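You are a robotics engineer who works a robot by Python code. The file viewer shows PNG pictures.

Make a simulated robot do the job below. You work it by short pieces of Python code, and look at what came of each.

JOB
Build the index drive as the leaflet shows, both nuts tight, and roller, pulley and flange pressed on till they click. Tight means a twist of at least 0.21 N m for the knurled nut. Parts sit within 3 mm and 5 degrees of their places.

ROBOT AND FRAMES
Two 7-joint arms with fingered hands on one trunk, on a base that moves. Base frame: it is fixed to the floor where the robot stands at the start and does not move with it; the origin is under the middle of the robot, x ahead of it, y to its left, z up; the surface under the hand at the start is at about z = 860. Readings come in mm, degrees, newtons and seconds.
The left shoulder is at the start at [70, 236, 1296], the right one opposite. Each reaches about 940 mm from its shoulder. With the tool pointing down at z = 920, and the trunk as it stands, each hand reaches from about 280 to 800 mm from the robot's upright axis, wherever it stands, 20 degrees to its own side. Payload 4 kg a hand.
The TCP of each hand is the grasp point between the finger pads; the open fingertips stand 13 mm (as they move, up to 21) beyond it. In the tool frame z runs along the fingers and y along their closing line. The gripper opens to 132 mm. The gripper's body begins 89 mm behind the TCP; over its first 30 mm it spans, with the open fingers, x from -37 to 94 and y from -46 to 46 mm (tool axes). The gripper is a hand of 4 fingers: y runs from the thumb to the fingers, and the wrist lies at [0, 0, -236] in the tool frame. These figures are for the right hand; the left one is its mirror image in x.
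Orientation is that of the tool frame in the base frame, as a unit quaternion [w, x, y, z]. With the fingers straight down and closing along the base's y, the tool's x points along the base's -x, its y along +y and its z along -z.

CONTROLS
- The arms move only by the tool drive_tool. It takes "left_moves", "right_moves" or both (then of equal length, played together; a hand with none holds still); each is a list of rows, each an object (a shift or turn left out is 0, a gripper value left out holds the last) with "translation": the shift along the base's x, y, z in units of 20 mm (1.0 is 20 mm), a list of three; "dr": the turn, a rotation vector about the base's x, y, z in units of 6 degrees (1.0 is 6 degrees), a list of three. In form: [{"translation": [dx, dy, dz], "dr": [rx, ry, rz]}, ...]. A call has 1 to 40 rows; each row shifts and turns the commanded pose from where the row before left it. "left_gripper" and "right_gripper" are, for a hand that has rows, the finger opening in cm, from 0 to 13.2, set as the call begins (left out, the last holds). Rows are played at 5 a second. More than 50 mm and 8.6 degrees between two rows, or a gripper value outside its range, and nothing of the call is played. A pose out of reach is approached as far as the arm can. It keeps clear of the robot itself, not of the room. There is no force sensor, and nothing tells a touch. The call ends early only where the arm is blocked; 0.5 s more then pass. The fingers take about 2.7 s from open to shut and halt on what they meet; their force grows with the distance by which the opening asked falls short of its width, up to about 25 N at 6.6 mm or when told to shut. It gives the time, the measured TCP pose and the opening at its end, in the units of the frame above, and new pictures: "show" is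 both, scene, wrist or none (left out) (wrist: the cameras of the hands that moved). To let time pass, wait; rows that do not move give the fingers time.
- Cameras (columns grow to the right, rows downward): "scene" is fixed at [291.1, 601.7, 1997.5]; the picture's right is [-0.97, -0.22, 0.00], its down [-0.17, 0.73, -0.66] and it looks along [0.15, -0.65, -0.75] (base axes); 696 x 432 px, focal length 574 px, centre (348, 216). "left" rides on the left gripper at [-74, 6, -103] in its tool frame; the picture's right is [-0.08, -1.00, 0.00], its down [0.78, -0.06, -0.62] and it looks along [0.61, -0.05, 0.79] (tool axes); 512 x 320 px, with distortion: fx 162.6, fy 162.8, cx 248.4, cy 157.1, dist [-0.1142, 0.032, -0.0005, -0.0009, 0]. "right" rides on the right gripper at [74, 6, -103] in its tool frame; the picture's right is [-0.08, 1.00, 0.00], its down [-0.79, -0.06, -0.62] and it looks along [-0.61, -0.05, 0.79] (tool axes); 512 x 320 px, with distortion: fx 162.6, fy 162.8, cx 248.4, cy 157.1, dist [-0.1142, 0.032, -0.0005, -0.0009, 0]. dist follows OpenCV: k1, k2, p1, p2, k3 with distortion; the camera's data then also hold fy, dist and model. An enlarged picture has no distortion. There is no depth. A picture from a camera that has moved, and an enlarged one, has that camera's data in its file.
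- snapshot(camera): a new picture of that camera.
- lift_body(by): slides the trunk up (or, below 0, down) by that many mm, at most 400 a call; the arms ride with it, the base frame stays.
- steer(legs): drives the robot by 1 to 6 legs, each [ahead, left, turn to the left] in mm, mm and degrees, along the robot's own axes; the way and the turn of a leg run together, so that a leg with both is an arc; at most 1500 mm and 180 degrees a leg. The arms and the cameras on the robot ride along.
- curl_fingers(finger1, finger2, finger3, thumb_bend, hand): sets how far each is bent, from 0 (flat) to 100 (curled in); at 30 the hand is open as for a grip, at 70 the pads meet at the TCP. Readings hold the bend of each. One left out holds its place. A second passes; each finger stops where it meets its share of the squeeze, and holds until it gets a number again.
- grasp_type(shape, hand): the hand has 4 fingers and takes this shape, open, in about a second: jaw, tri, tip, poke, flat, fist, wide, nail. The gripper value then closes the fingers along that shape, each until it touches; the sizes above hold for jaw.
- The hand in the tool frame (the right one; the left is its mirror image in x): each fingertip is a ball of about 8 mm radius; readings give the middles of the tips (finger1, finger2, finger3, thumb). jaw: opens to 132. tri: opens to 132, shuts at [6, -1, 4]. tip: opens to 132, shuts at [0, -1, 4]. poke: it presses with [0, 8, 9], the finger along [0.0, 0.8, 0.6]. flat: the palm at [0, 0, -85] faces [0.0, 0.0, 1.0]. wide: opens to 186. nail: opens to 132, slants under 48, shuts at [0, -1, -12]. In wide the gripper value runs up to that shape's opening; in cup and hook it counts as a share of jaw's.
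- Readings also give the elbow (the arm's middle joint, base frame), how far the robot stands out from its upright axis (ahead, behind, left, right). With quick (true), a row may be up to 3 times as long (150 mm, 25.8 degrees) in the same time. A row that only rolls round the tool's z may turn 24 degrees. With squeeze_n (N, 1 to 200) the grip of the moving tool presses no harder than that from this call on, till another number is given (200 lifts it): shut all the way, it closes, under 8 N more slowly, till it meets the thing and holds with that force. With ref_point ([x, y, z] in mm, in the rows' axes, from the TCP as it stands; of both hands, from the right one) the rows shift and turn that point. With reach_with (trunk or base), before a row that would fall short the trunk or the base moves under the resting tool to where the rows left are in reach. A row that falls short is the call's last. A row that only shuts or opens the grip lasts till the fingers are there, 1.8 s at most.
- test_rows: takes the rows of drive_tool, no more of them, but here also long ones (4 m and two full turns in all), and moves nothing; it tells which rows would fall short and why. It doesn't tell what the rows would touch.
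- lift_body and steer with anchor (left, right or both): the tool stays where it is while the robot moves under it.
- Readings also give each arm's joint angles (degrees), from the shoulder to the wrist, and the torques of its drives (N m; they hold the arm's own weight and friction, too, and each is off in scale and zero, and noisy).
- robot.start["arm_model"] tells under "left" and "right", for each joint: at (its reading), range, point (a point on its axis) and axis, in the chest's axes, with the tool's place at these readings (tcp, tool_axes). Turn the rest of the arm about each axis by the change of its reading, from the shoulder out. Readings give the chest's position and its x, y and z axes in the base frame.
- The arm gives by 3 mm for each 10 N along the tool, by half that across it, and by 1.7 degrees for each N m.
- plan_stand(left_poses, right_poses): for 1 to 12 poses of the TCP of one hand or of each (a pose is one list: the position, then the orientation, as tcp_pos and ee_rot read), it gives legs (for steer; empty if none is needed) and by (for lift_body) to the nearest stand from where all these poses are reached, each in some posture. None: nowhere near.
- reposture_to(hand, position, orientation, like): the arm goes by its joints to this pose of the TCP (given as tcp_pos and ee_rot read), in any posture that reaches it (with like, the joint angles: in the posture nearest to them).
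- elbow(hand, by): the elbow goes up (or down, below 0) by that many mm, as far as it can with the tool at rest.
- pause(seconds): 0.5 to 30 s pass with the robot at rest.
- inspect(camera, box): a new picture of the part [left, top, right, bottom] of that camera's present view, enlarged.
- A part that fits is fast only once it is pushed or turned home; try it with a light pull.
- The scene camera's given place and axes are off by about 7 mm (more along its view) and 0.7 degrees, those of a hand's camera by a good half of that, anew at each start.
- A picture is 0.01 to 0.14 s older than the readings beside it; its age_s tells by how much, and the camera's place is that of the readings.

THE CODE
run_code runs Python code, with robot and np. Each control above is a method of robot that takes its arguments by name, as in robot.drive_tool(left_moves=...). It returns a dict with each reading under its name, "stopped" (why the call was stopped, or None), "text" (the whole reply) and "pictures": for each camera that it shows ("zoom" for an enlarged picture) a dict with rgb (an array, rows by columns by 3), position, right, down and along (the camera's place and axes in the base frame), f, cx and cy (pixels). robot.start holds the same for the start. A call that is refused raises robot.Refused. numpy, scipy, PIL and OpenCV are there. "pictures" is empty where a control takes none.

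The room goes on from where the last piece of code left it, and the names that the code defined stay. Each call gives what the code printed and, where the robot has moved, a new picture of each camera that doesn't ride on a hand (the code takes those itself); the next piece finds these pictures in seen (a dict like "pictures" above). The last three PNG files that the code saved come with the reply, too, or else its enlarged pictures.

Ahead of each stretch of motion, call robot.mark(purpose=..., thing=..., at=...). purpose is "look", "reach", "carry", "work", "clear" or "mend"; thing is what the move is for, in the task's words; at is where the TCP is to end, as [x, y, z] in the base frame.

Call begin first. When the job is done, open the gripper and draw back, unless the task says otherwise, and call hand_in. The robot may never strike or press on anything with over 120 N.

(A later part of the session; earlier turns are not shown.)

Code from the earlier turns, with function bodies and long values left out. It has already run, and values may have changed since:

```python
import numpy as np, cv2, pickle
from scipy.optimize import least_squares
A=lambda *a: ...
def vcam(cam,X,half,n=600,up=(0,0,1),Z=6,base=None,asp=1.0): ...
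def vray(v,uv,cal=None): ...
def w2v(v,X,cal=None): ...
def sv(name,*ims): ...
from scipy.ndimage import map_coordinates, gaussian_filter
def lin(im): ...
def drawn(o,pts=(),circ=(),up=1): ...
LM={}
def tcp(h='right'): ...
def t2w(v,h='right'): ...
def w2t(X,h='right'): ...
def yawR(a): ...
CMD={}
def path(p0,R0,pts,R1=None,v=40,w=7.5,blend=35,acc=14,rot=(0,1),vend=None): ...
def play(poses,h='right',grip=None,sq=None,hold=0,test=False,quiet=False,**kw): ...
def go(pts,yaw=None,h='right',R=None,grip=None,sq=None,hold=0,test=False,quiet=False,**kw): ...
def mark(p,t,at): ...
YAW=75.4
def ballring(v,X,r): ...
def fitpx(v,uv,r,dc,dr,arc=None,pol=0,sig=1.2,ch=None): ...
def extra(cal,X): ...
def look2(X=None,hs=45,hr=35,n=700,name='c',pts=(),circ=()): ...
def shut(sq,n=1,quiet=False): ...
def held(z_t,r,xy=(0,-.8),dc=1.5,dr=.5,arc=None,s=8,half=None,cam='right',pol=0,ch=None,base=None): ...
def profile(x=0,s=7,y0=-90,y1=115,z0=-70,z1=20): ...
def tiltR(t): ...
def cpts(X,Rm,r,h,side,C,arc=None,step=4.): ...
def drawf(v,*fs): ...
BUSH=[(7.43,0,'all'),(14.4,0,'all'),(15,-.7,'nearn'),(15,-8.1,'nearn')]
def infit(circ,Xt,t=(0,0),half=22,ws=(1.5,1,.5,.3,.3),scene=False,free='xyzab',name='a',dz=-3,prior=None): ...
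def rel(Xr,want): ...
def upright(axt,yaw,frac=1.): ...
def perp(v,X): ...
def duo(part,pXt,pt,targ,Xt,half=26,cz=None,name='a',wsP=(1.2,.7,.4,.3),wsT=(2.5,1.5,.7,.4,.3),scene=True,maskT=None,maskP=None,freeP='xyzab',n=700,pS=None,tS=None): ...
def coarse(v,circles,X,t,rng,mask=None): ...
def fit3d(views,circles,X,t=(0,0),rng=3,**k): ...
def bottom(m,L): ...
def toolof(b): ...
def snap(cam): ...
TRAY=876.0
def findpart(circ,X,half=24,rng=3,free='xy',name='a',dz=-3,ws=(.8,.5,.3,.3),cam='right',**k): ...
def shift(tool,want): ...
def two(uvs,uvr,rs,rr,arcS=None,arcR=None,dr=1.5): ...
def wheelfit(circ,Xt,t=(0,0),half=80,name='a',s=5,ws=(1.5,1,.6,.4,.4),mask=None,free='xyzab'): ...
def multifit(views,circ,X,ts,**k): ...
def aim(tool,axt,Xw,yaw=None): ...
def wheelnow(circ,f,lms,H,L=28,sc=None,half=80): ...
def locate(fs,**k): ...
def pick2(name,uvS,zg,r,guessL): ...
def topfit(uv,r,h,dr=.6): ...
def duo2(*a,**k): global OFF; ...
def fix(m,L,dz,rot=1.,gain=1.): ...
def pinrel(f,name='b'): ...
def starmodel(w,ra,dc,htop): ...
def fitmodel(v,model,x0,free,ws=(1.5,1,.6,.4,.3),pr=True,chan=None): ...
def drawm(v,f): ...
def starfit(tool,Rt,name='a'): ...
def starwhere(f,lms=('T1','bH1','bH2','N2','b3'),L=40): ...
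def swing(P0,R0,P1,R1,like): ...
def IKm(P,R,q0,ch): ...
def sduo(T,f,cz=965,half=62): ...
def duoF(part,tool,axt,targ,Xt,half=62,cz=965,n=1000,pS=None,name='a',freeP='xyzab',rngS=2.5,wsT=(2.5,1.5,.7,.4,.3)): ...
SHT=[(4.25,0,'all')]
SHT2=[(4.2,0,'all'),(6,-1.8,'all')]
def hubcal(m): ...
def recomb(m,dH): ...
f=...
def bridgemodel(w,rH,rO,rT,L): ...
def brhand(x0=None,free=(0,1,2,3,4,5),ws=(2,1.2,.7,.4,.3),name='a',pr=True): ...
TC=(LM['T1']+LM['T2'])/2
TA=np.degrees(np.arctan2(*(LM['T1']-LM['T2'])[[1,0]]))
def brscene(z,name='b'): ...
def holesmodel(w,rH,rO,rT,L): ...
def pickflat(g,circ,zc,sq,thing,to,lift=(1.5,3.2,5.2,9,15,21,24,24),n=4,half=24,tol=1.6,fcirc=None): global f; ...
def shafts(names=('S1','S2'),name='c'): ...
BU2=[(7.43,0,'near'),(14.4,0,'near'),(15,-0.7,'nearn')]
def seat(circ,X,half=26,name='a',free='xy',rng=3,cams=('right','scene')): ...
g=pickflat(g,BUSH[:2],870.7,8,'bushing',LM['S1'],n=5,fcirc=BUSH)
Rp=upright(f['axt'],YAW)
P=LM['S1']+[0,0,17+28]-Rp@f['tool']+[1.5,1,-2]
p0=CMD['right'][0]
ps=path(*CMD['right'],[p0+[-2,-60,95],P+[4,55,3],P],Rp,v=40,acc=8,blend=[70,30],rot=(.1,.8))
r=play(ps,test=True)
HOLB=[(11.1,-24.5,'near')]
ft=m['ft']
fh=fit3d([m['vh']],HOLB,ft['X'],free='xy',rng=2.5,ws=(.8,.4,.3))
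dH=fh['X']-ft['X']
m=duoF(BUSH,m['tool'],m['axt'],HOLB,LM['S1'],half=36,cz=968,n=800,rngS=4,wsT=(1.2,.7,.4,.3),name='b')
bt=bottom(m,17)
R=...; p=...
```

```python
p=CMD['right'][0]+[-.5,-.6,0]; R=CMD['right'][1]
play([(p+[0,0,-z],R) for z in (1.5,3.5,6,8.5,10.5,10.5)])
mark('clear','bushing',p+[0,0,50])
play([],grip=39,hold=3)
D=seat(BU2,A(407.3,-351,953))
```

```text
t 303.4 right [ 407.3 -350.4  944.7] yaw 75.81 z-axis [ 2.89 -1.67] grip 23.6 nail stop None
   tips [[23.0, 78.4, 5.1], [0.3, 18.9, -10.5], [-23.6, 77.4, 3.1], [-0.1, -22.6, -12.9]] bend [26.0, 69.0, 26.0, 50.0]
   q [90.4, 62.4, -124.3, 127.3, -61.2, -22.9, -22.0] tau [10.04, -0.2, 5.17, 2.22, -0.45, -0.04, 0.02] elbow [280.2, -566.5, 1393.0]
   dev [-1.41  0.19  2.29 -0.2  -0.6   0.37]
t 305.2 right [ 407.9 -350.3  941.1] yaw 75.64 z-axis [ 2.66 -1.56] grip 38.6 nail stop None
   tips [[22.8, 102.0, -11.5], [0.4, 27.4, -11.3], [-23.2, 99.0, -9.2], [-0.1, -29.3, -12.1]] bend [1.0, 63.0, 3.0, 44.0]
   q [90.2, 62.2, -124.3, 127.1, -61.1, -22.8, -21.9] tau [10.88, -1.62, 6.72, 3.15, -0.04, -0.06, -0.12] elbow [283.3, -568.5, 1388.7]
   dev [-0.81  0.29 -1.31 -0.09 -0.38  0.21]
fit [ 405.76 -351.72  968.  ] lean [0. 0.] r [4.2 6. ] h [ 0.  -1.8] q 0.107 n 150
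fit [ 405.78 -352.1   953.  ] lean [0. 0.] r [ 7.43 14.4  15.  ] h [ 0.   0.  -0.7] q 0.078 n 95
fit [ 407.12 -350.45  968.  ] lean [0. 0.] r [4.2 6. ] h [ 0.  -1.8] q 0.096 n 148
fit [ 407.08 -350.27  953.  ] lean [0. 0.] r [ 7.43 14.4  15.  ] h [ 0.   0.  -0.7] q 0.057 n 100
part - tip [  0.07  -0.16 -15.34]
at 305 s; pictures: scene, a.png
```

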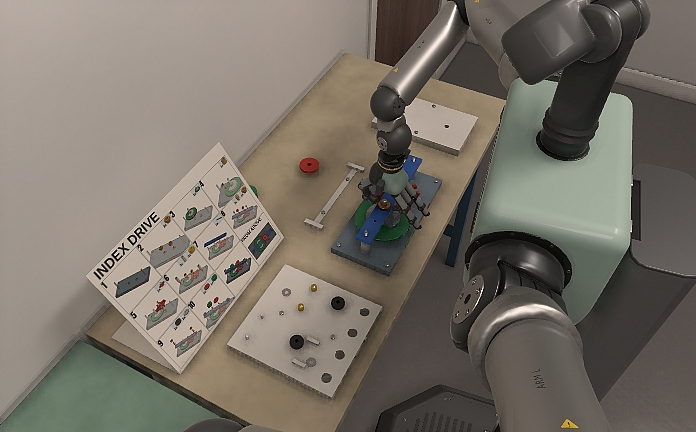

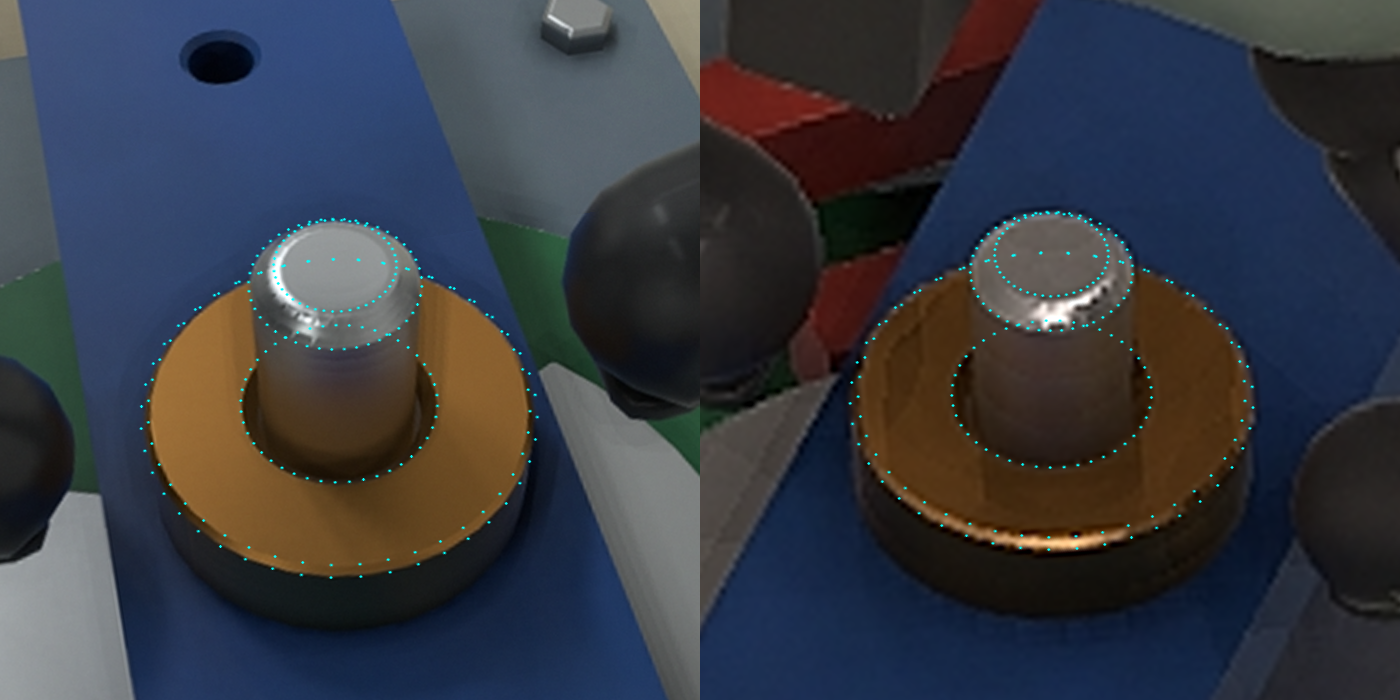

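```python
p0=CMD['right'][0].copy()
LM['O2']=A(528.2,-118.5,TRAY); LM['O1']=A(543.7,-60.3,TRAY)
H=A(528.2+.5,-118.5+2,908)
ps=path(*CMD['right'],[p0+[0,0,58],H+[-20,-45,75],H],yawR(102),v=44,blend=[14,45],rot=(.15,.85))
r=play(ps,test=True)
print(np.round([p for p,R in ps]))
if 'every row' in r['text']:
    mark('reach','oiler',[H[0],H[1],873])
    play(ps[:3],quiet=True) if False else None
    play(ps,hold=1,grip=26)
    b=snap('right'); vh=vcam('right',LM['O2']+[0,0,8],14,700,base=b); vs=vcam('scene',LM['O2']+[0,0,8],14,700); sv('a',vh,vs)
    a,b=look2(LM['O2'],hs=110,hr=70)
```

```text
12 every row is in reach
right fingertips at the last pose, as now bent (base frame): [[432.0, -159.0, 920.0], [501.0, -121.0, 919.0], [425.0, -114.0, 917.0], [556.0, -110.0, 921.0]]
[[ 409. -351.  949.]
 [ 409. -351.  968.]
 [ 411. -346.  998.]
 [ 429. -312.  997.]
 [ 448. -277.  994.]
 [ 466. -242.  990.]
 [ 484. -207.  987.]
 [ 502. -173.  979.]
 [ 516. -145.  955.]
 [ 523. -129.  929.]
 [ 527. -120.  913.]
 [ 529. -116.  908.]]
t 308.6 right [ 527.7 -115.3  910.2] yaw 101.86 z-axis [-0.07 -0.09] grip 25.8 nail stop None
   tips [[23.3, 102.6, -12.8], [0.2, 21.1, -10.2], [-22.7, 103.6, -11.7], [-0.3, -23.3, -11.7]] bend [0.0, 68.0, 0.0, 51.0]
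   q [83.6, 15.9, -116.0, 96.9, -63.2, -9.4, -27.6] tau [19.04, -1.18, 8.07, 1.87, -0.12, 0.09, -0.1] elbow [458.7, -354.8, 1359.0]
   dev [-1.    1.2   2.2  -0.09  0.07 -0.14]
at 309 s; pictures: scene, a.png, c.png
```

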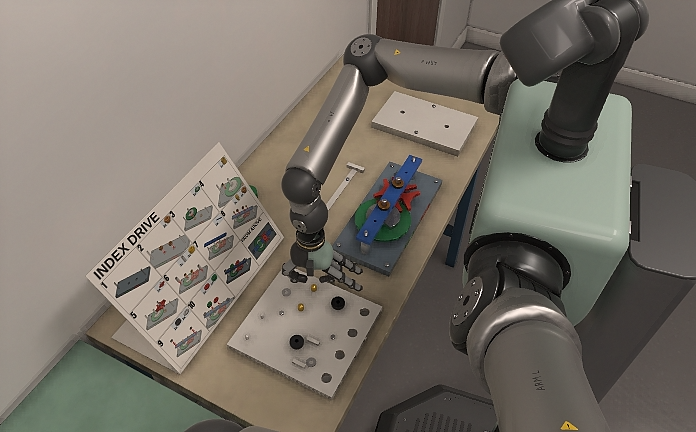

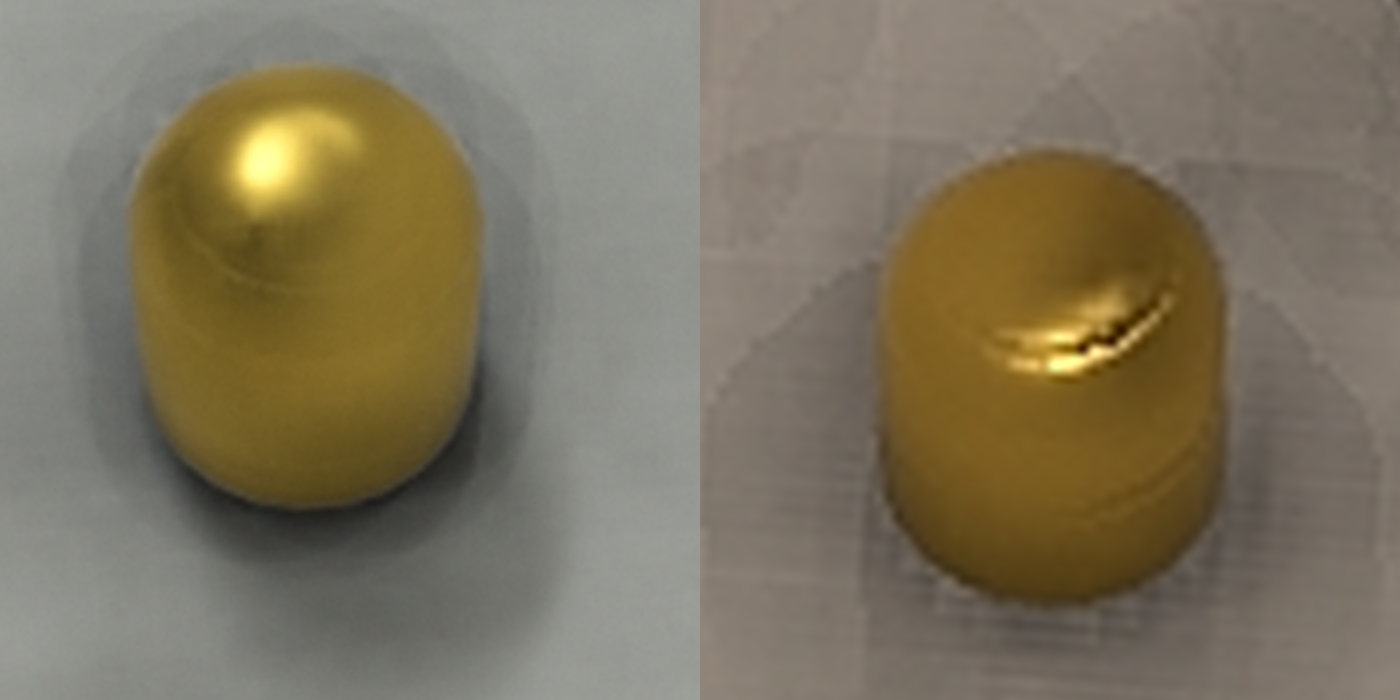

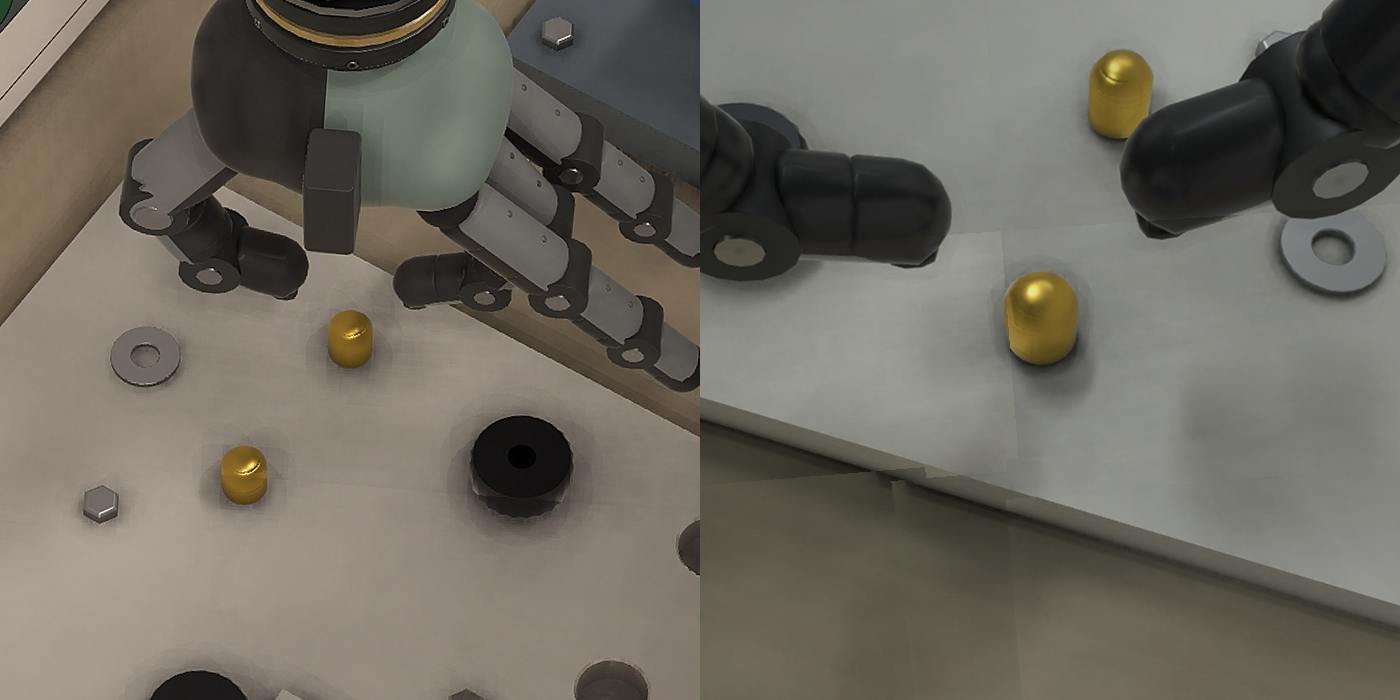

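```python
from scipy.spatial import ConvexHull
def oilprof(R=7.,Hc=11.5,Hd=4.5):
    a=np.radians(np.arange(0,90,6.)); return [(R-.25,0),(R,.25)]+[(R,h) for h in np.linspace(1,Hc,14)[:-1]]+[(R*np.cos(x),Hc+Hd*np.sin(x)) for x in a]
def silpts(v,prof,X,t):
    pr=A(prof); a=np.radians(np.arange(0,360,3.)); I,Aa=[x.ravel() for x in np.meshgrid(np.arange(len(pr)),a,indexing='ij')]
    L=np.stack([pr[I,0]*np.cos(Aa),pr[I,0]*np.sin(Aa),pr[I,1]],-1); uv=w2v(v,X+L@tiltR(t).T); h=ConvexHull(uv).vertices
    U=uv[h]; seg=np.linalg.norm(np.roll(U,-1,0)-U,axis=1); S=np.r_[0,np.cumsum(seg)]; s=np.linspace(0,S[-1],140,endpoint=False); k=np.searchsorted(S,s,'right')-1; w=(s-S[k])/seg[k]
    k1=(k+1)%len(h); tg=U[k1]-U[k]; n=np.stack([tg[:,1],-tg[:,0]],-1)/seg[k][:,None]
    return (I[h[k]],Aa[h[k]],I[h[k1]],Aa[h[k1]],w),n
def silL(prof,id_):
    pr=A(prof); i,a,j,b,w=id_; F=lambda i,a:np.stack([pr[i,0]*np.cos(a),pr[i,0]*np.sin(a),pr[i,1]],-1); return F(i,a)*(1-w)[:,None]+F(j,b)*w[:,None]
def fitsil(views,profn,par,X,t=(0,0),free=(0,1),ws=(2.5,1.5,.8,.5,.3),mask=None,ch=(1,0,-1),pr=True):
    G=[]
    for v in views:
        im=gaussian_filter(lin(v['rgb'])@A(ch),1.3); gy,gx=np.gradient(im); G.append((gx,gy))
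    x=np.r_[X,t,par].astype(float); free=list(free)
    W=lambda x,id_:x[:3]+silL(profn(*x[5:]),id_)@tiltR(x[3:5]).T
    for w in ws:
        M=[]
        for v,(gx,gy) in zip(views,G):
            id_,n=silpts(v,profn(*x[5:]),x[:3],x[3:5]); P=W(x,id_); uv=w2v(v,P); k=v['k']
            s=np.arange(-w/k,w/k+.01,.25)[:,None]; u=uv[:,0]+s*n[:,0]-.5; vv=uv[:,1]+s*n[:,1]-.5
            g=-(map_coordinates(gx,[vv,u],order=1)*n[:,0]+map_coordinates(gy,[vv,u],order=1)*n[:,1]); j=g.argmax(0); ok=(j>0)&(j<len(s)-1)&(g.max(0)>.25*np.median(g.max(0)))
            if mask is not None: ok&=mask(P)
            M.append((v,id_,uv+s[j]*n,n,ok,k))
        def f(y):
            z=x.copy(); z[free]=y; return np.concatenate([(((w2v(v,W(z,id_))-e)*n).sum(1)*k)[ok] for v,id_,e,n,ok,k in M])
        r=least_squares(f,x[free],loss='cauchy',f_scale=max(.05,w/6)); x[free]=r.x
    if pr: print('sil',x,'q %.3f n %d'%(np.median(abs(r.fun)),len(r.fun)))
    return dict(x=x,X=x[:3].copy(),t=x[3:5].copy(),ax=tiltR(x[3:5])[:,2],P=W(x,M[0][1])[M[0][4]],tool=w2t(x[:3]))
s1=fitsil([vs],oilprof,(7,11.5,4.5),LM['O2'],free=(0,1,5,6,7)); s2=fitsil([vh],oilprof,s1['x'][5:],LM['O2']+[0,1.5,0],free=(0,1,2,6))
print(s2['tool']); sv('a',drawm(vh,s2),drawm(vs,s1))
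b=snap('scene'); ims=[]
for nm in ('S1','S2'):
    v=vcam('scene',LM[nm]+[0,0,-12],26,600,base=b); ft=fit3d([v],SHT,LM[nm],free='xy',rng=3,ws=(.8,.4,.3)); LM[nm]=ft['X']; fp=fit3d([v],BU2,ft['X']+[0,0,-15.4],free='xz',rng=0,ws=(1.5,.8,.4,.3)); ims.append(drawf(v,ft,fp))
sv('b',*ims)
```

```text
sil [ 528.02 -118.43  876.      0.      0.      6.79   10.1     6.7 ] q 0.075 n 139
sil [ 526.4  -116.72  879.96    0.      0.      6.79    9.57    6.7 ] q 0.038 n 140
[ 1.61 -0.41 30.45]
fit [ 407.02 -350.55  968.  ] lean [0. 0.] r [4.25] h [0.] q 0.088 n 76
fit [ 407.13 -350.55  952.7 ] lean [0. 0.] r [ 7.43 14.4  15.  ] h [ 0.   0.  -0.7] q 0.047 n 103
fit [ 385.9 -433.2  968. ] lean [0. 0.] r [4.25] h [0.] q 0.068 n 78
fit [ 385.72 -433.2   952.33] lean [0. 0.] r [ 7.43 14.4  15.  ] h [ 0.   0.  -0.7] q 0.049 n 103
at 309 s; pictures: a.png, b.png
```

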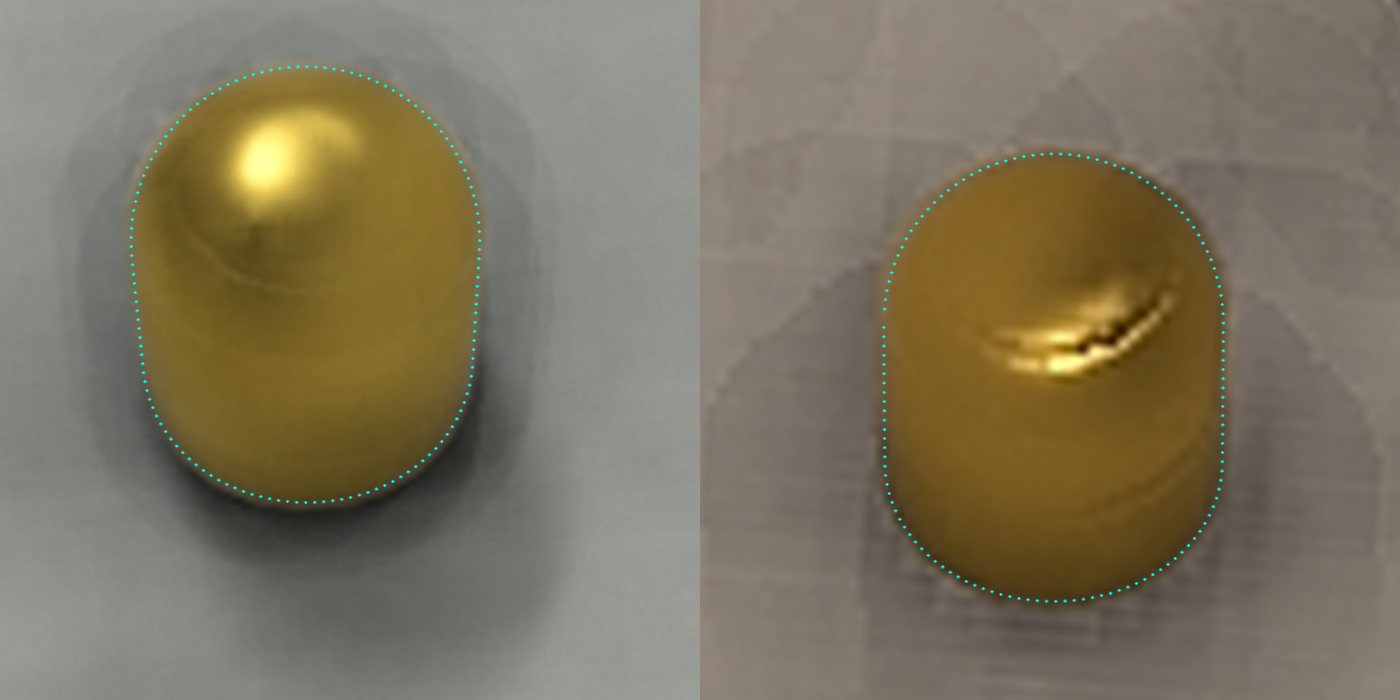

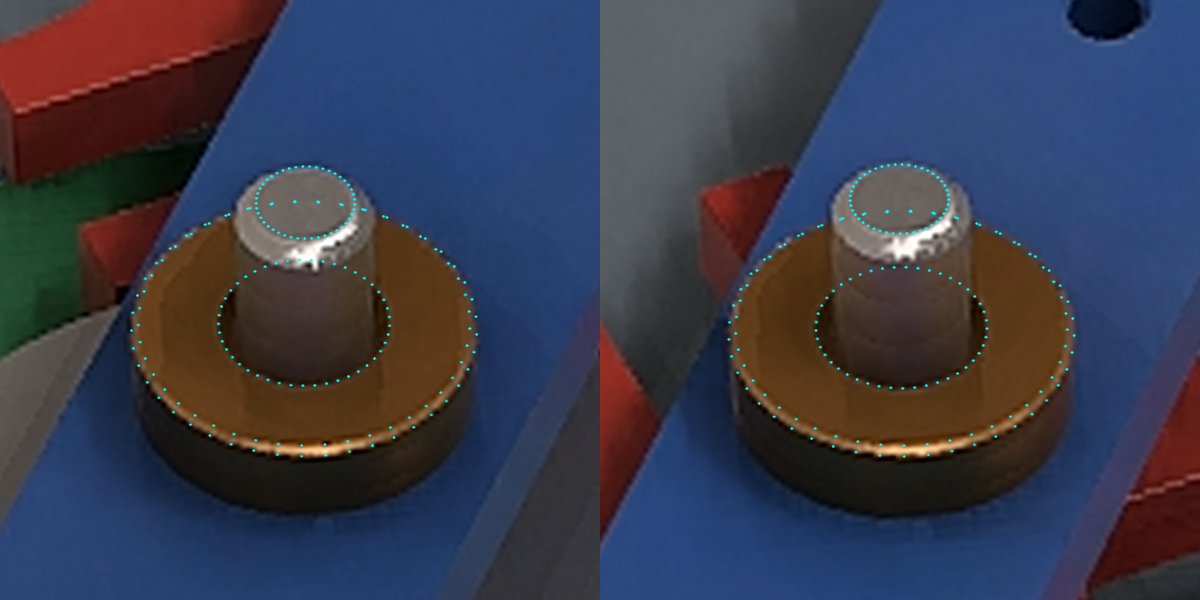

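```python
s2=fitsil([vh],oilprof,s1['x'][5:],A(527,-115,876.8),free=(0,1,5,6)); print(s2['tool']); OP=s2['x'][5:].copy()
def oilhand(X,t=(0,0),free=(0,1),held=False,name='a',half=16):
    b=snap('right'); v=vcam('right',A(X)+[0,0,6],half,700,base=b)
    mk=(lambda P:abs(w2t(P)[:,1]-w2t(X)[1])<5.2) if held else None
    s=fitsil([v],oilprof,OP,X,t,free=free,mask=mk); s['v']=v; s['axt']=s['ax']@tcp()[1]; print('   in tool',s['tool']); sv(name,drawm(v,s)); return s
d=shift(s2['tool'],(0,-.8)); p=CMD['right'][0]+d
go([p+[0,0,-12],A(p[0],p[1],872.2)],v=12,acc=6,blend=8,hold=1)
snap('right'); s=oilhand(t2w([0,-.8,-2.7]))
```

```text
sil [ 526.3  -115.01  876.8     0.      0.      6.94    9.85    6.7 ] q 0.032 n 140
[-0.08 -0.67 33.61]
t 309.8 right [ 527.9 -115.9  872.9] yaw 101.77 z-axis [-0.07 -0.09] grip 25.9 nail stop None
   tips [[23.3, 102.6, -12.8], [0.2, 21.1, -10.2], [-22.7, 103.6, -11.7], [-0.6, -22.8, -13.0]] bend [0.0, 68.0, 0.0, 51.0]
   q [79.9, 14.7, -117.8, 92.3, -60.1, -11.0, -30.6] tau [17.56, -1.13, 7.47, 2.15, -0.15, -0.08, -0.01] elbow [454.1, -350.7, 1330.1]
   dev [-0.65  0.55  0.7  -0.09  0.07 -0.23]
sil [ 527.4  -115.44  876.82    0.      0.      6.94    9.85    6.7 ] q 0.034 n 140
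   in tool [-0.89 -0.4  -2.7 ]
at 310 s; pictures: scene, a.png
```

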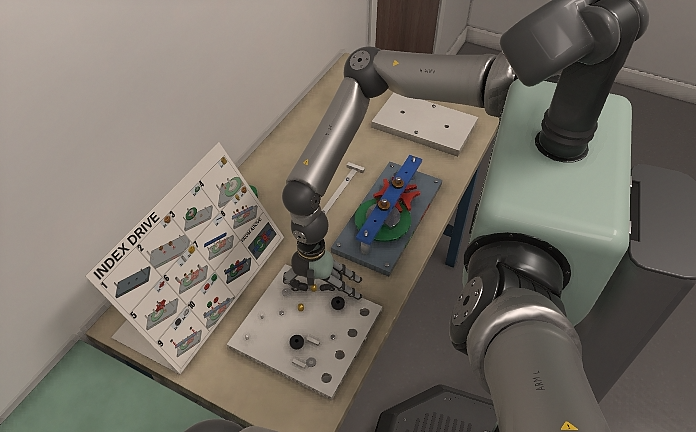

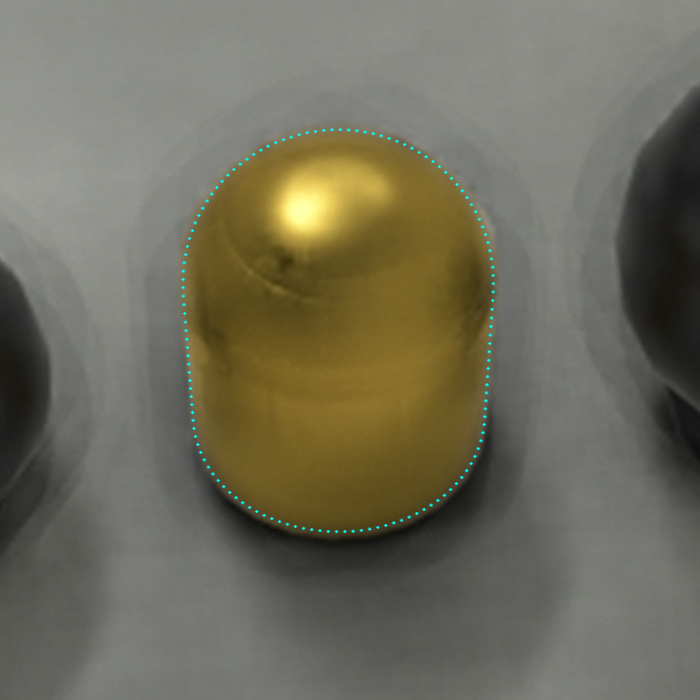

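```python
d=shift(s['tool'],(0,-.4)); p=CMD['right'][0]+d+[0,0,-.2]; R=CMD['right'][1]
play([(p,R)]*5,grip=0,sq=5)
mark('carry','oiler',[372,-484,945])
play([(p+[0,0,z],R) for z in (1.5,3.2,5.2,9,15,21,24,24)])
snap('right'); s=oilhand(t2w([0,-1.2,-2.7]),free=(0,1,3,4),held=True)
vs=vcam('scene',s['X'],20,700); sv('a',drawm(s['v'],s),vs)
```

```text
t 311.3 right [ 527.1 -116.3  872.5] yaw 101.86 z-axis [-0.23 -0.11] grip 11.4 nail stop None
   tips [[23.5, 96.4, -5.9], [-0.4, 10.5, -12.9], [-23.1, 98.9, -8.8], [0.3, -16.0, -12.3]] bend [8.0, 73.0, 4.0, 55.0]
   q [79.8, 14.5, -117.7, 92.1, -60.2, -10.8, -30.6] tau [18.84, -0.81, 7.47, 1.27, 0.02, -0.36, -0.07] elbow [459.5, -349.3, 1330.5]
   dev [-1.27 -0.73  0.5  -0.11  0.23 -0.14]
t 313.3 right [ 527.5 -115.3  896.7] yaw 101.70 z-axis [-0.23 -0.11] grip 10.1 nail stop None
   tips [[22.7, 88.4, -1.8], [0.4, 11.7, -11.2], [-22.7, 84.1, 1.2], [0.3, -16.0, -12.3]] bend [15.0, 73.0, 21.0, 55.0]
   q [82.1, 15.5, -116.2, 95.3, -62.5, -10.2, -28.6] tau [17.57, -1.86, 7.97, 1.31, -0.21, 0.03, -0.01] elbow [458.7, -353.9, 1347.7]
   dev [-0.87  0.27  0.7  -0.11  0.23 -0.3 ]
sil [ 529.32 -114.95  900.97   -1.54    1.31    6.94    9.85    6.7 ] q 0.034 n 61
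   in tool [ 0.62 -1.82 -2.7 ]
at 313 s; pictures: scene, a.png
```

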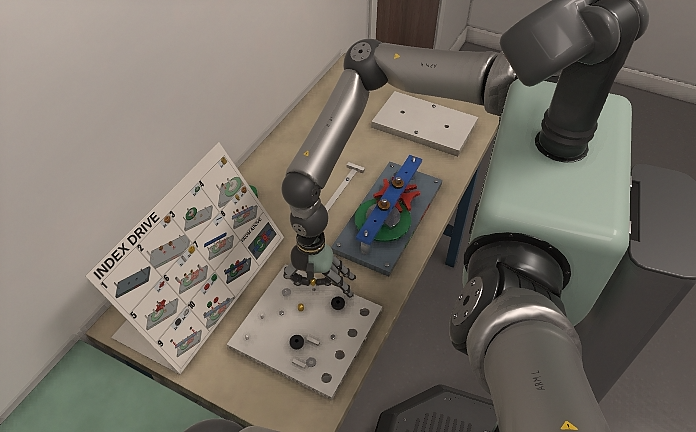

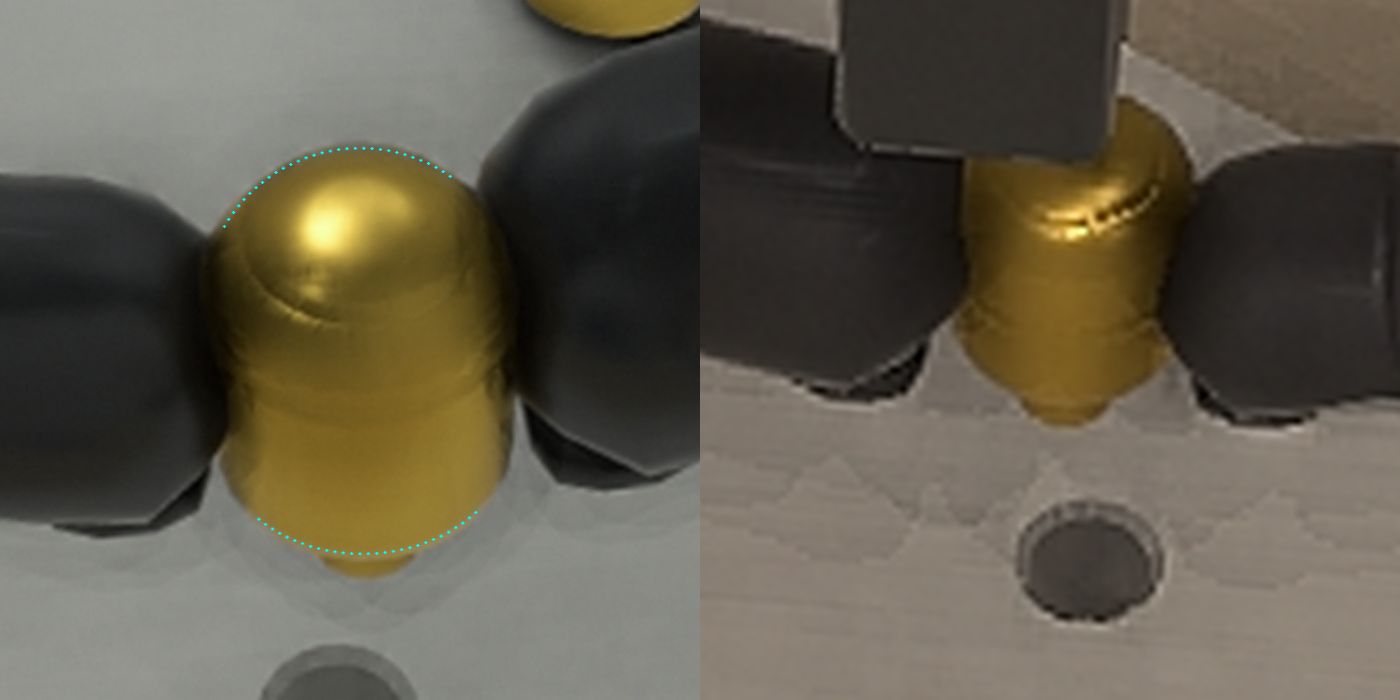

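```python
BTOP=943.7
OH=[(3.2,-.9,'far'),(4.1,0,'near')]
def oilholes(names=('bO1','bO2')):
    b=snap('scene'); ims=[]; u=A(np.cos(np.radians(TA)),np.sin(np.radians(TA)),0)
    for nm in names:
        X=A(TC[0],TC[1],BTOP)+u*(95 if nm=='bO1' else -95); v=vcam('scene',X,10,500,base=b)
        ft=fit3d([v],[(3.2,-.9,'far'),(4.1,0,'all')],X,free='xy',rng=2,ws=(.6,.4,.3)); LM[nm]=ft['X']; ims.append(drawf(v,ft))
    sv('c',*ims)
oilholes()
def oilduo(s,Xt,name='a',cz=12):
    b=snap('right'); R=tcp()[1]; X=t2w(s['tool']); t=np.degrees((R@s['axt'])[:2]); c=A(Xt)+[0,0,cz]
    vh=vcam('right',c,22,800,base=b); vs=vcam('scene',c,22,800); y0=s['tool'][1]
    fp=fitsil([vh],oilprof,OP,X,t,free=(0,1,3,4),mask=lambda P:(abs(w2t(P)[:,1]-y0)<5.2))
    ft=fit3d([vh],[(4.1,0,'near')] if cz<10 else [(3.2,-.9,'far'),(4.1,0,'all')],A(Xt)+tcp()[0]-CMD['right'][0]-[-1,0,1],free='xy',rng=3,ws=(.8,.5,.3))
    D1=fp['X']-ft['X']
    gp=fitsil([vs],oilprof,OP,Xt+D1+[0,-1.5,0],fp['t'],free=(0,1),mask=lambda P:(abs((P-P.mean(0))@R[:,1])<4.5))
    D2=gp['X']-Xt; P1,P2=perp(vh,fp['X']),perp(vs,gp['X']); D=np.linalg.solve(P1+P2+1e-3*np.eye(3),P1@D1+P2@D2+1e-3*D1)
    out=dict(tool=w2t(fp['X']),axt=fp['ax']@R,ax=fp['ax'],D=D,vh=vh,vs=vs)
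    print(' D hand',D1,'scene',D2,'both',D,'lean',fp['t'],'tool',out['tool'],'tip',bottom(out,8))
    sv(name,drawn(dict(vh,rgb=drawm(vh,fp),fits=[]),circ=ft['cs']),drawm(vs,gp)); return out
Rp=upright(s['axt'],YAW)
P=LM['bO2']+[0,0,24]-Rp@s['tool']+[1,1,-2]
p0=CMD['right'][0]
ps=path(*CMD['right'],[p0+[-20,-45,105],P+[25,45,36],P],Rp,v=42,acc=9,blend=[60,25],rot=(.1,.8))
print(np.round([p for p,R in ps]))
r=play(ps,test=True)
```

```text
fit [ 420.09 -300.13  943.7 ] lean [0. 0.] r [3.2 4.1] h [-0.9  0. ] q 0.062 n 120
fit [ 371.97 -483.63  943.7 ] lean [0. 0.] r [3.2 4.1] h [-0.9  0. ] q 0.057 n 114
[[ 528. -117.  900.]
 [ 525. -122.  912.]
 [ 522. -131.  932.]
 [ 516. -143.  959.]
 [ 506. -168.  987.]
 [ 491. -204. 1000.]
 [ 476. -241. 1000.]
 [ 460. -279. 1000.]
 [ 445. -317. 1000.]
 [ 430. -354. 1000.]
 [ 414. -392.  999.]
 [ 399. -428.  997.]
 [ 387. -453.  986.]
 [ 378. -469.  973.]
 [ 373. -478.  966.]
 [ 371. -481.  963.]]
16 every row is in reach
right fingertips at the last pose, as now bent (base frame): [[279.0, -480.0, 966.0], [359.0, -478.0, 975.0], [295.0, -437.0, 965.0], [386.0, -485.0, 976.0]]
at 313 s; pictures: scene, c.png
```

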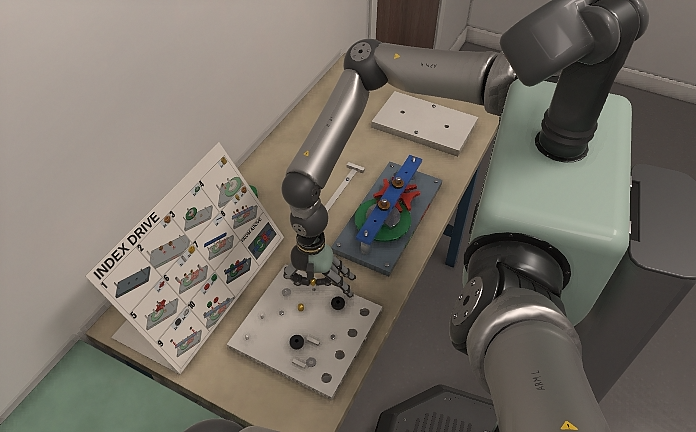

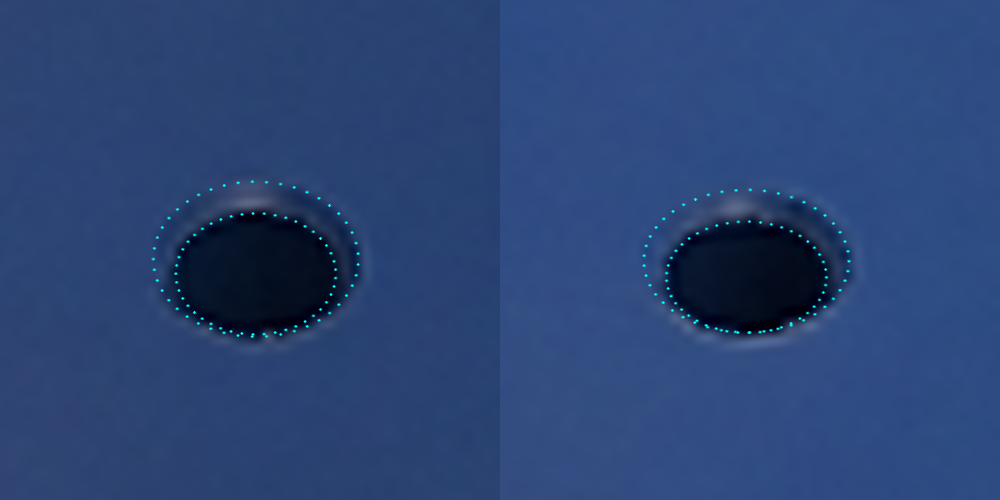

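```python
mark('carry','oiler',P)
play(ps,hold=1)
m=oilduo(s,LM['bO2'],cz=16)
```

```text
t 317.8 right [ 370.3 -481.1  963.8] yaw 75.64 z-axis [-0.83  1.82] grip 9.9 nail stop None
   tips [[22.7, 88.4, -1.8], [0.4, 11.7, -11.2], [-22.7, 84.1, 1.2], [0.3, -16.0, -12.3]] bend [15.0, 73.0, 21.0, 55.0]
   q [93.9, 86.6, -120.3, 119.5, -66.5, -10.5, -51.3] tau [6.72, -2.41, 7.37, 2.08, 0.06, -0.17, 0.03] elbow [140.9, -600.0, 1392.9]
   dev [-1.02  0.39  0.74  0.03 -0.09  0.22]
sil [ 371.26 -483.2   966.37    0.67    1.92    6.94    9.85    6.7 ] q 0.028 n 56
fit [ 372.14 -485.58  943.37] lean [0. 0.] r [3.2 4.1] h [-0.9  0. ] q 0.060 n 118
sil [ 371.48 -481.65  966.7     0.67    1.92    6.94    9.85    6.7 ] q 0.147 n 33
 D hand [-0.89  2.38 23.  ] scene [-0.49  1.98 23.  ] both [-0.72  2.25 23.2 ] lean [0.67 1.92] tool [ 1.17 -1.93 -2.72] tip [-0.81  1.98 15.2 ]
at 318 s; pictures: scene, a.png
```

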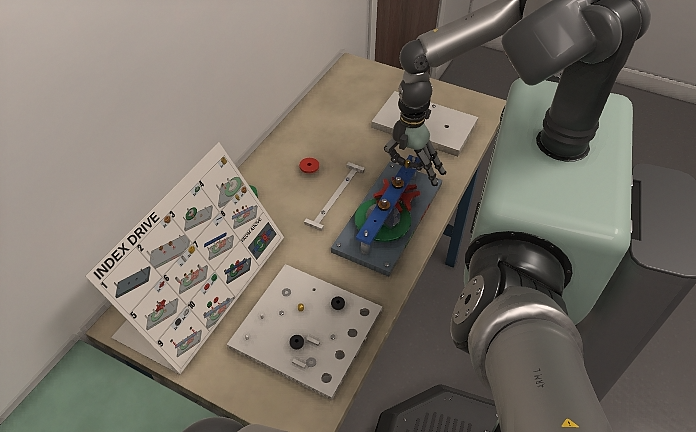

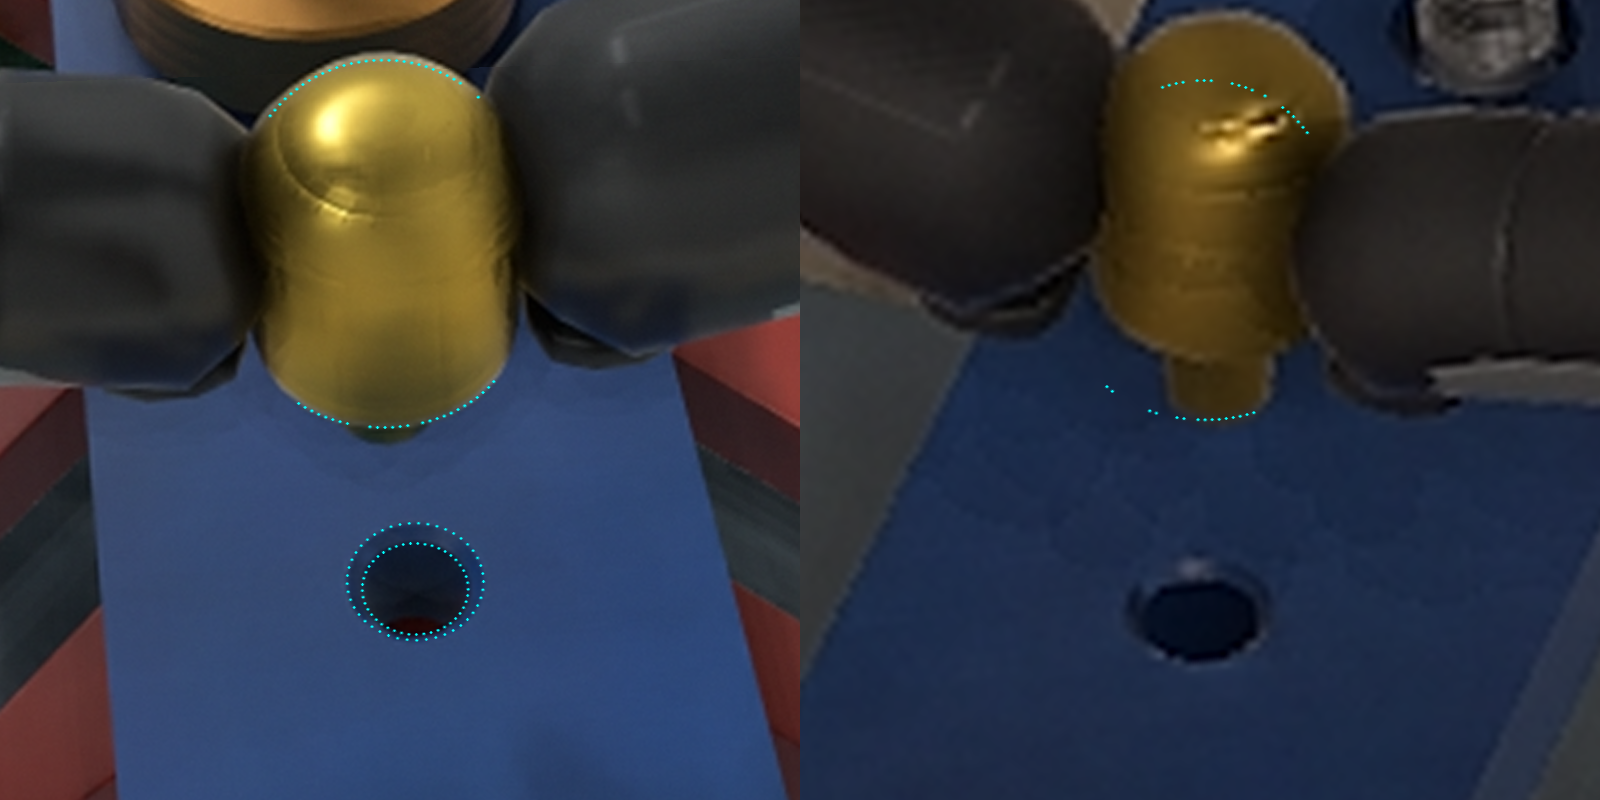

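```python
def silscore(v,s,ch=(1,0,-1)):
    im=gaussian_filter(lin(v['rgb'])@A(ch),2); g=np.hypot(*np.gradient(im)); uv=w2v(v,s['P']); return map_coordinates(g,[uv[:,1]-.5,uv[:,0]-.5],order=1).sum()
def oilduo(s,Xt,name='a',cz=12,low=False):
    b=snap('right'); R=tcp()[1]; X=t2w(s['tool']); t=np.degrees((R@s['axt'])[:2]); c=A(Xt)+[0,0,cz]
    vh=vcam('right',c,24,800,base=b); vs=vcam('scene',c,24,800); y0=s['tool'][1]
    fp=fitsil([vh],oilprof,OP,X,t,free=(0,1,3,4),mask=lambda P:(abs(w2t(P)[:,1]-y0)<5.2))
    ft=fit3d([vh],[(4.1,0,'near'),(3.2,-.9,'near')] if low else [(3.2,-.9,'far'),(4.1,0,'all')],A(Xt)+tcp()[0]-CMD['right'][0]-[-1,0,1],free='xy',rng=3,ws=(.8,.5,.3))
    D1=fp['X']-ft['X']
    c=[fitsil([vs],oilprof,OP,Xt+D1+[0,dy,0],fp['t'],free=(0,1),ws=(1.5,.8,.5,.3),mask=lambda P:(abs((P-P.mean(0))@R[:,1])<5.5),pr=False) for dy in (2,0,-2,-4,-6)]
    gp=max(c,key=lambda g:silscore(vs,g))
    D2=gp['X']-Xt; P1,P2=perp(vh,fp['X']),perp(vs,gp['X']); D=np.linalg.solve(P1+P2+1e-3*np.eye(3),P1@D1+P2@D2+1e-3*D1)
    out=dict(tool=w2t(fp['X']),axt=fp['ax']@R,ax=fp['ax'],D=D,vh=vh,vs=vs)
    print(' D hand',D1,'scene',D2,'both',D,'lean',fp['t'],'tool',out['tool'],'tip',bottom(out,9))
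    sv(name,drawn(dict(vh,rgb=drawm(vh,fp),fits=[]),circ=ft['cs']),drawn(dict(vs,rgb=drawm(vs,gp),fits=[]),circ=[(gp['X']-9*fp['ax'],2.5),(Xt,4.1)])); return out
m=oilduo(s,LM['bO2'],cz=16)
```

```text
sil [ 371.18 -483.24  966.37    1.57    2.55    6.94    9.85    6.7 ] q 0.022 n 51
fit [ 372.15 -485.53  943.37] lean [0. 0.] r [3.2 4.1] h [-0.9  0. ] q 0.053 n 118
 D hand [-0.97  2.29 23.  ] scene [-1.32 -4.07 23.  ] both [-1.79 -0.21 26.58] lean [1.57 2.55] tool [ 1.24 -1.87 -2.72] tip [-2.04 -0.61 17.59]
at 318 s; pictures: a.png
```

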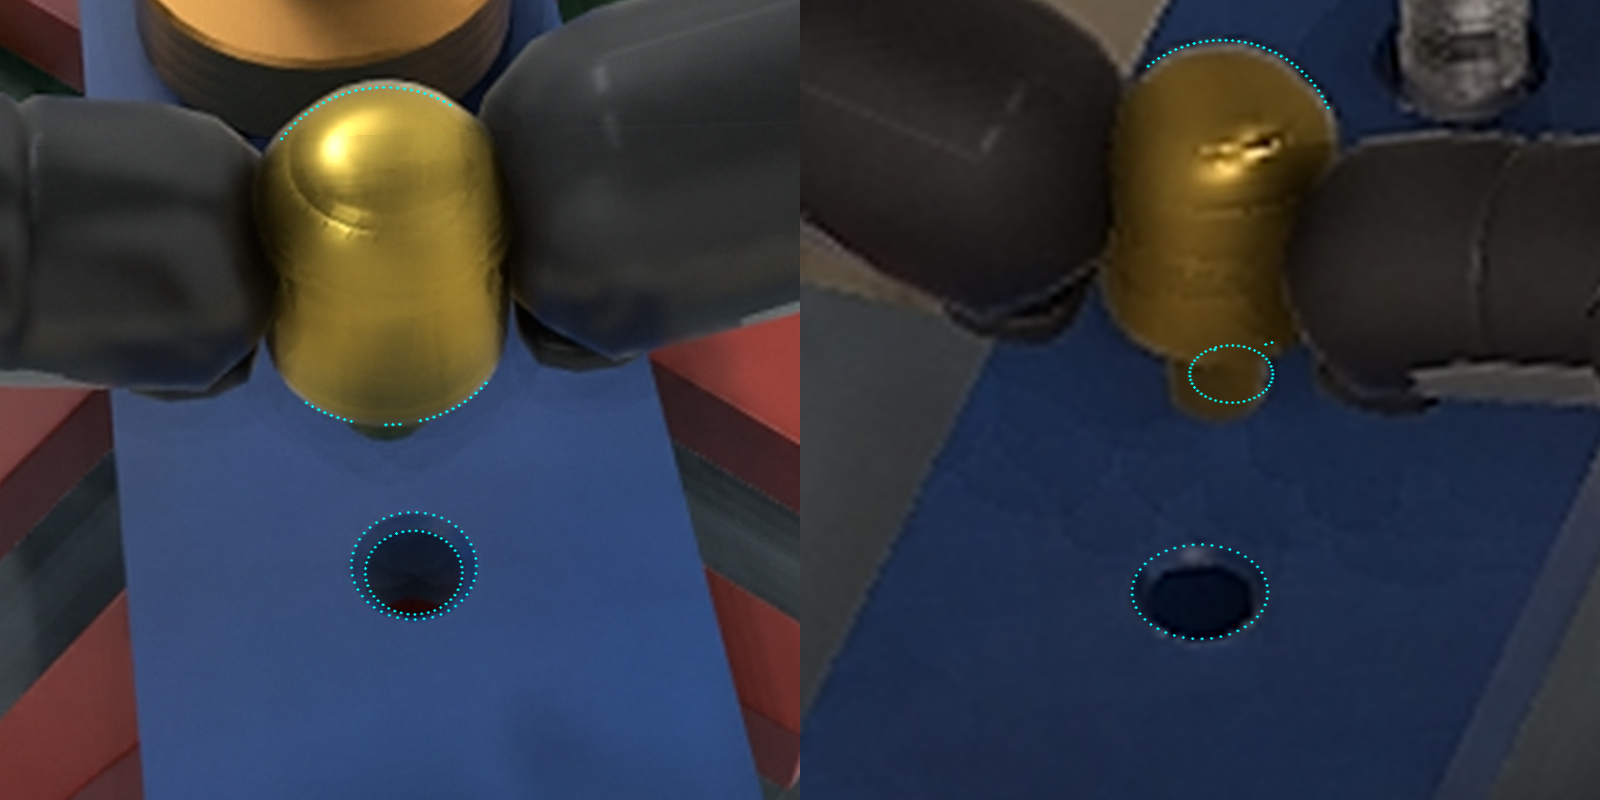

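```python
def lowest(v,X,rng=45):
    """the lowest point of the brass in a view, near the column of X"""
    im=gaussian_filter(lin(v['rgb'])@A(1,0,-1),2.); u0,v0=w2v(v,X).astype(int); bg=np.median(im[v0+55:v0+70,u0-90:u0+90]); sub=im[v0-50:v0+70,u0-rng:u0+rng]
    thr=(bg+np.median(im[v0-30:v0-15,u0-15:u0+15]))/2; from scipy.ndimage import label
    L,_=label(sub>thr); l=L[5,rng]; ys,xs=np.nonzero(L==l); y1=ys.max(); band=(ys>y1-9); return A(u0-rng+xs[band].mean()+.5,v0-50+y1+1)
def tipduo(m,Xt,Xth,uvh=None,uvs=None,r=2.6):
    vh,vs=m['vh'],m['vs']; out=[]
    for v,uv,T in ((vh,uvh,Xth),(vs,uvs,Xt)):
        C,d=vray(v,uv); h=-d*[1,1,0]; h/=np.linalg.norm(h); out.append((np.eye(3)-np.outer(d,d),C-r*h-T))
    D=np.linalg.solve(out[0][0]+out[1][0],out[0][0]@out[0][1]+out[1][0]@out[1][1]); print('tip - hole',D,'res',[np.round(np.linalg.norm(P@(D-c)),2) for P,c in out]); return D
Xth=A(372.15,-485.53,943.37)
D=tipduo(m,LM['bO2'],Xth,A(386,439),A(417.5,421))
```

```text
tip - hole [-1.29  1.09 17.81] res [np.float64(0.16), np.float64(0.16)]
at 318 s; pictures: none, as the robot has not moved
```

```python
p=CMD['right'][0]+[1.4,-.8,-14.3]
mark('carry','oiler',p+[0,0,-10])
go([p+[0,0,6],p],v=6,acc=4,blend=4,hold=1)
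m=oilduo(s,LM['bO2'],cz=8,low=True)
```

```text
t 318.8 right [ 370.9 -480.4  949.2] yaw 75.64 z-axis [-0.83  1.82] grip 9.9 nail stop None
   tips [[22.7, 88.4, -1.8], [0.4, 11.7, -11.2], [-22.7, 84.1, 1.2], [0.3, -16.0, -12.3]] bend [15.0, 73.0, 21.0, 55.0]
   q [92.1, 84.9, -122.1, 117.4, -62.7, -11.3, -52.3] tau [7.34, -0.64, 7.13, 1.76, -0.09, 0.04, -0.07] elbow [153.5, -604.0, 1394.1]
   dev [-1.82  1.89  0.44  0.03 -0.09  0.22]
sil [ 372.24 -482.96  953.08    3.6     6.8     6.94    9.85    6.7 ] q 0.040 n 57
fit [ 371.66 -484.35  944.37] lean [0. 0.] r [4.1 3.2] h [ 0.  -0.9] q 0.055 n 53
 D hand [0.58 1.39 8.7 ] scene [-0.33 -5.12  8.7 ] both [-0.55 -1.22 12.44] lean [3.6 6.8] tool [ 1.5  -1.93 -2.73] tip [-1.11 -2.29  3.52]
at 319 s; pictures: scene, a.png
```

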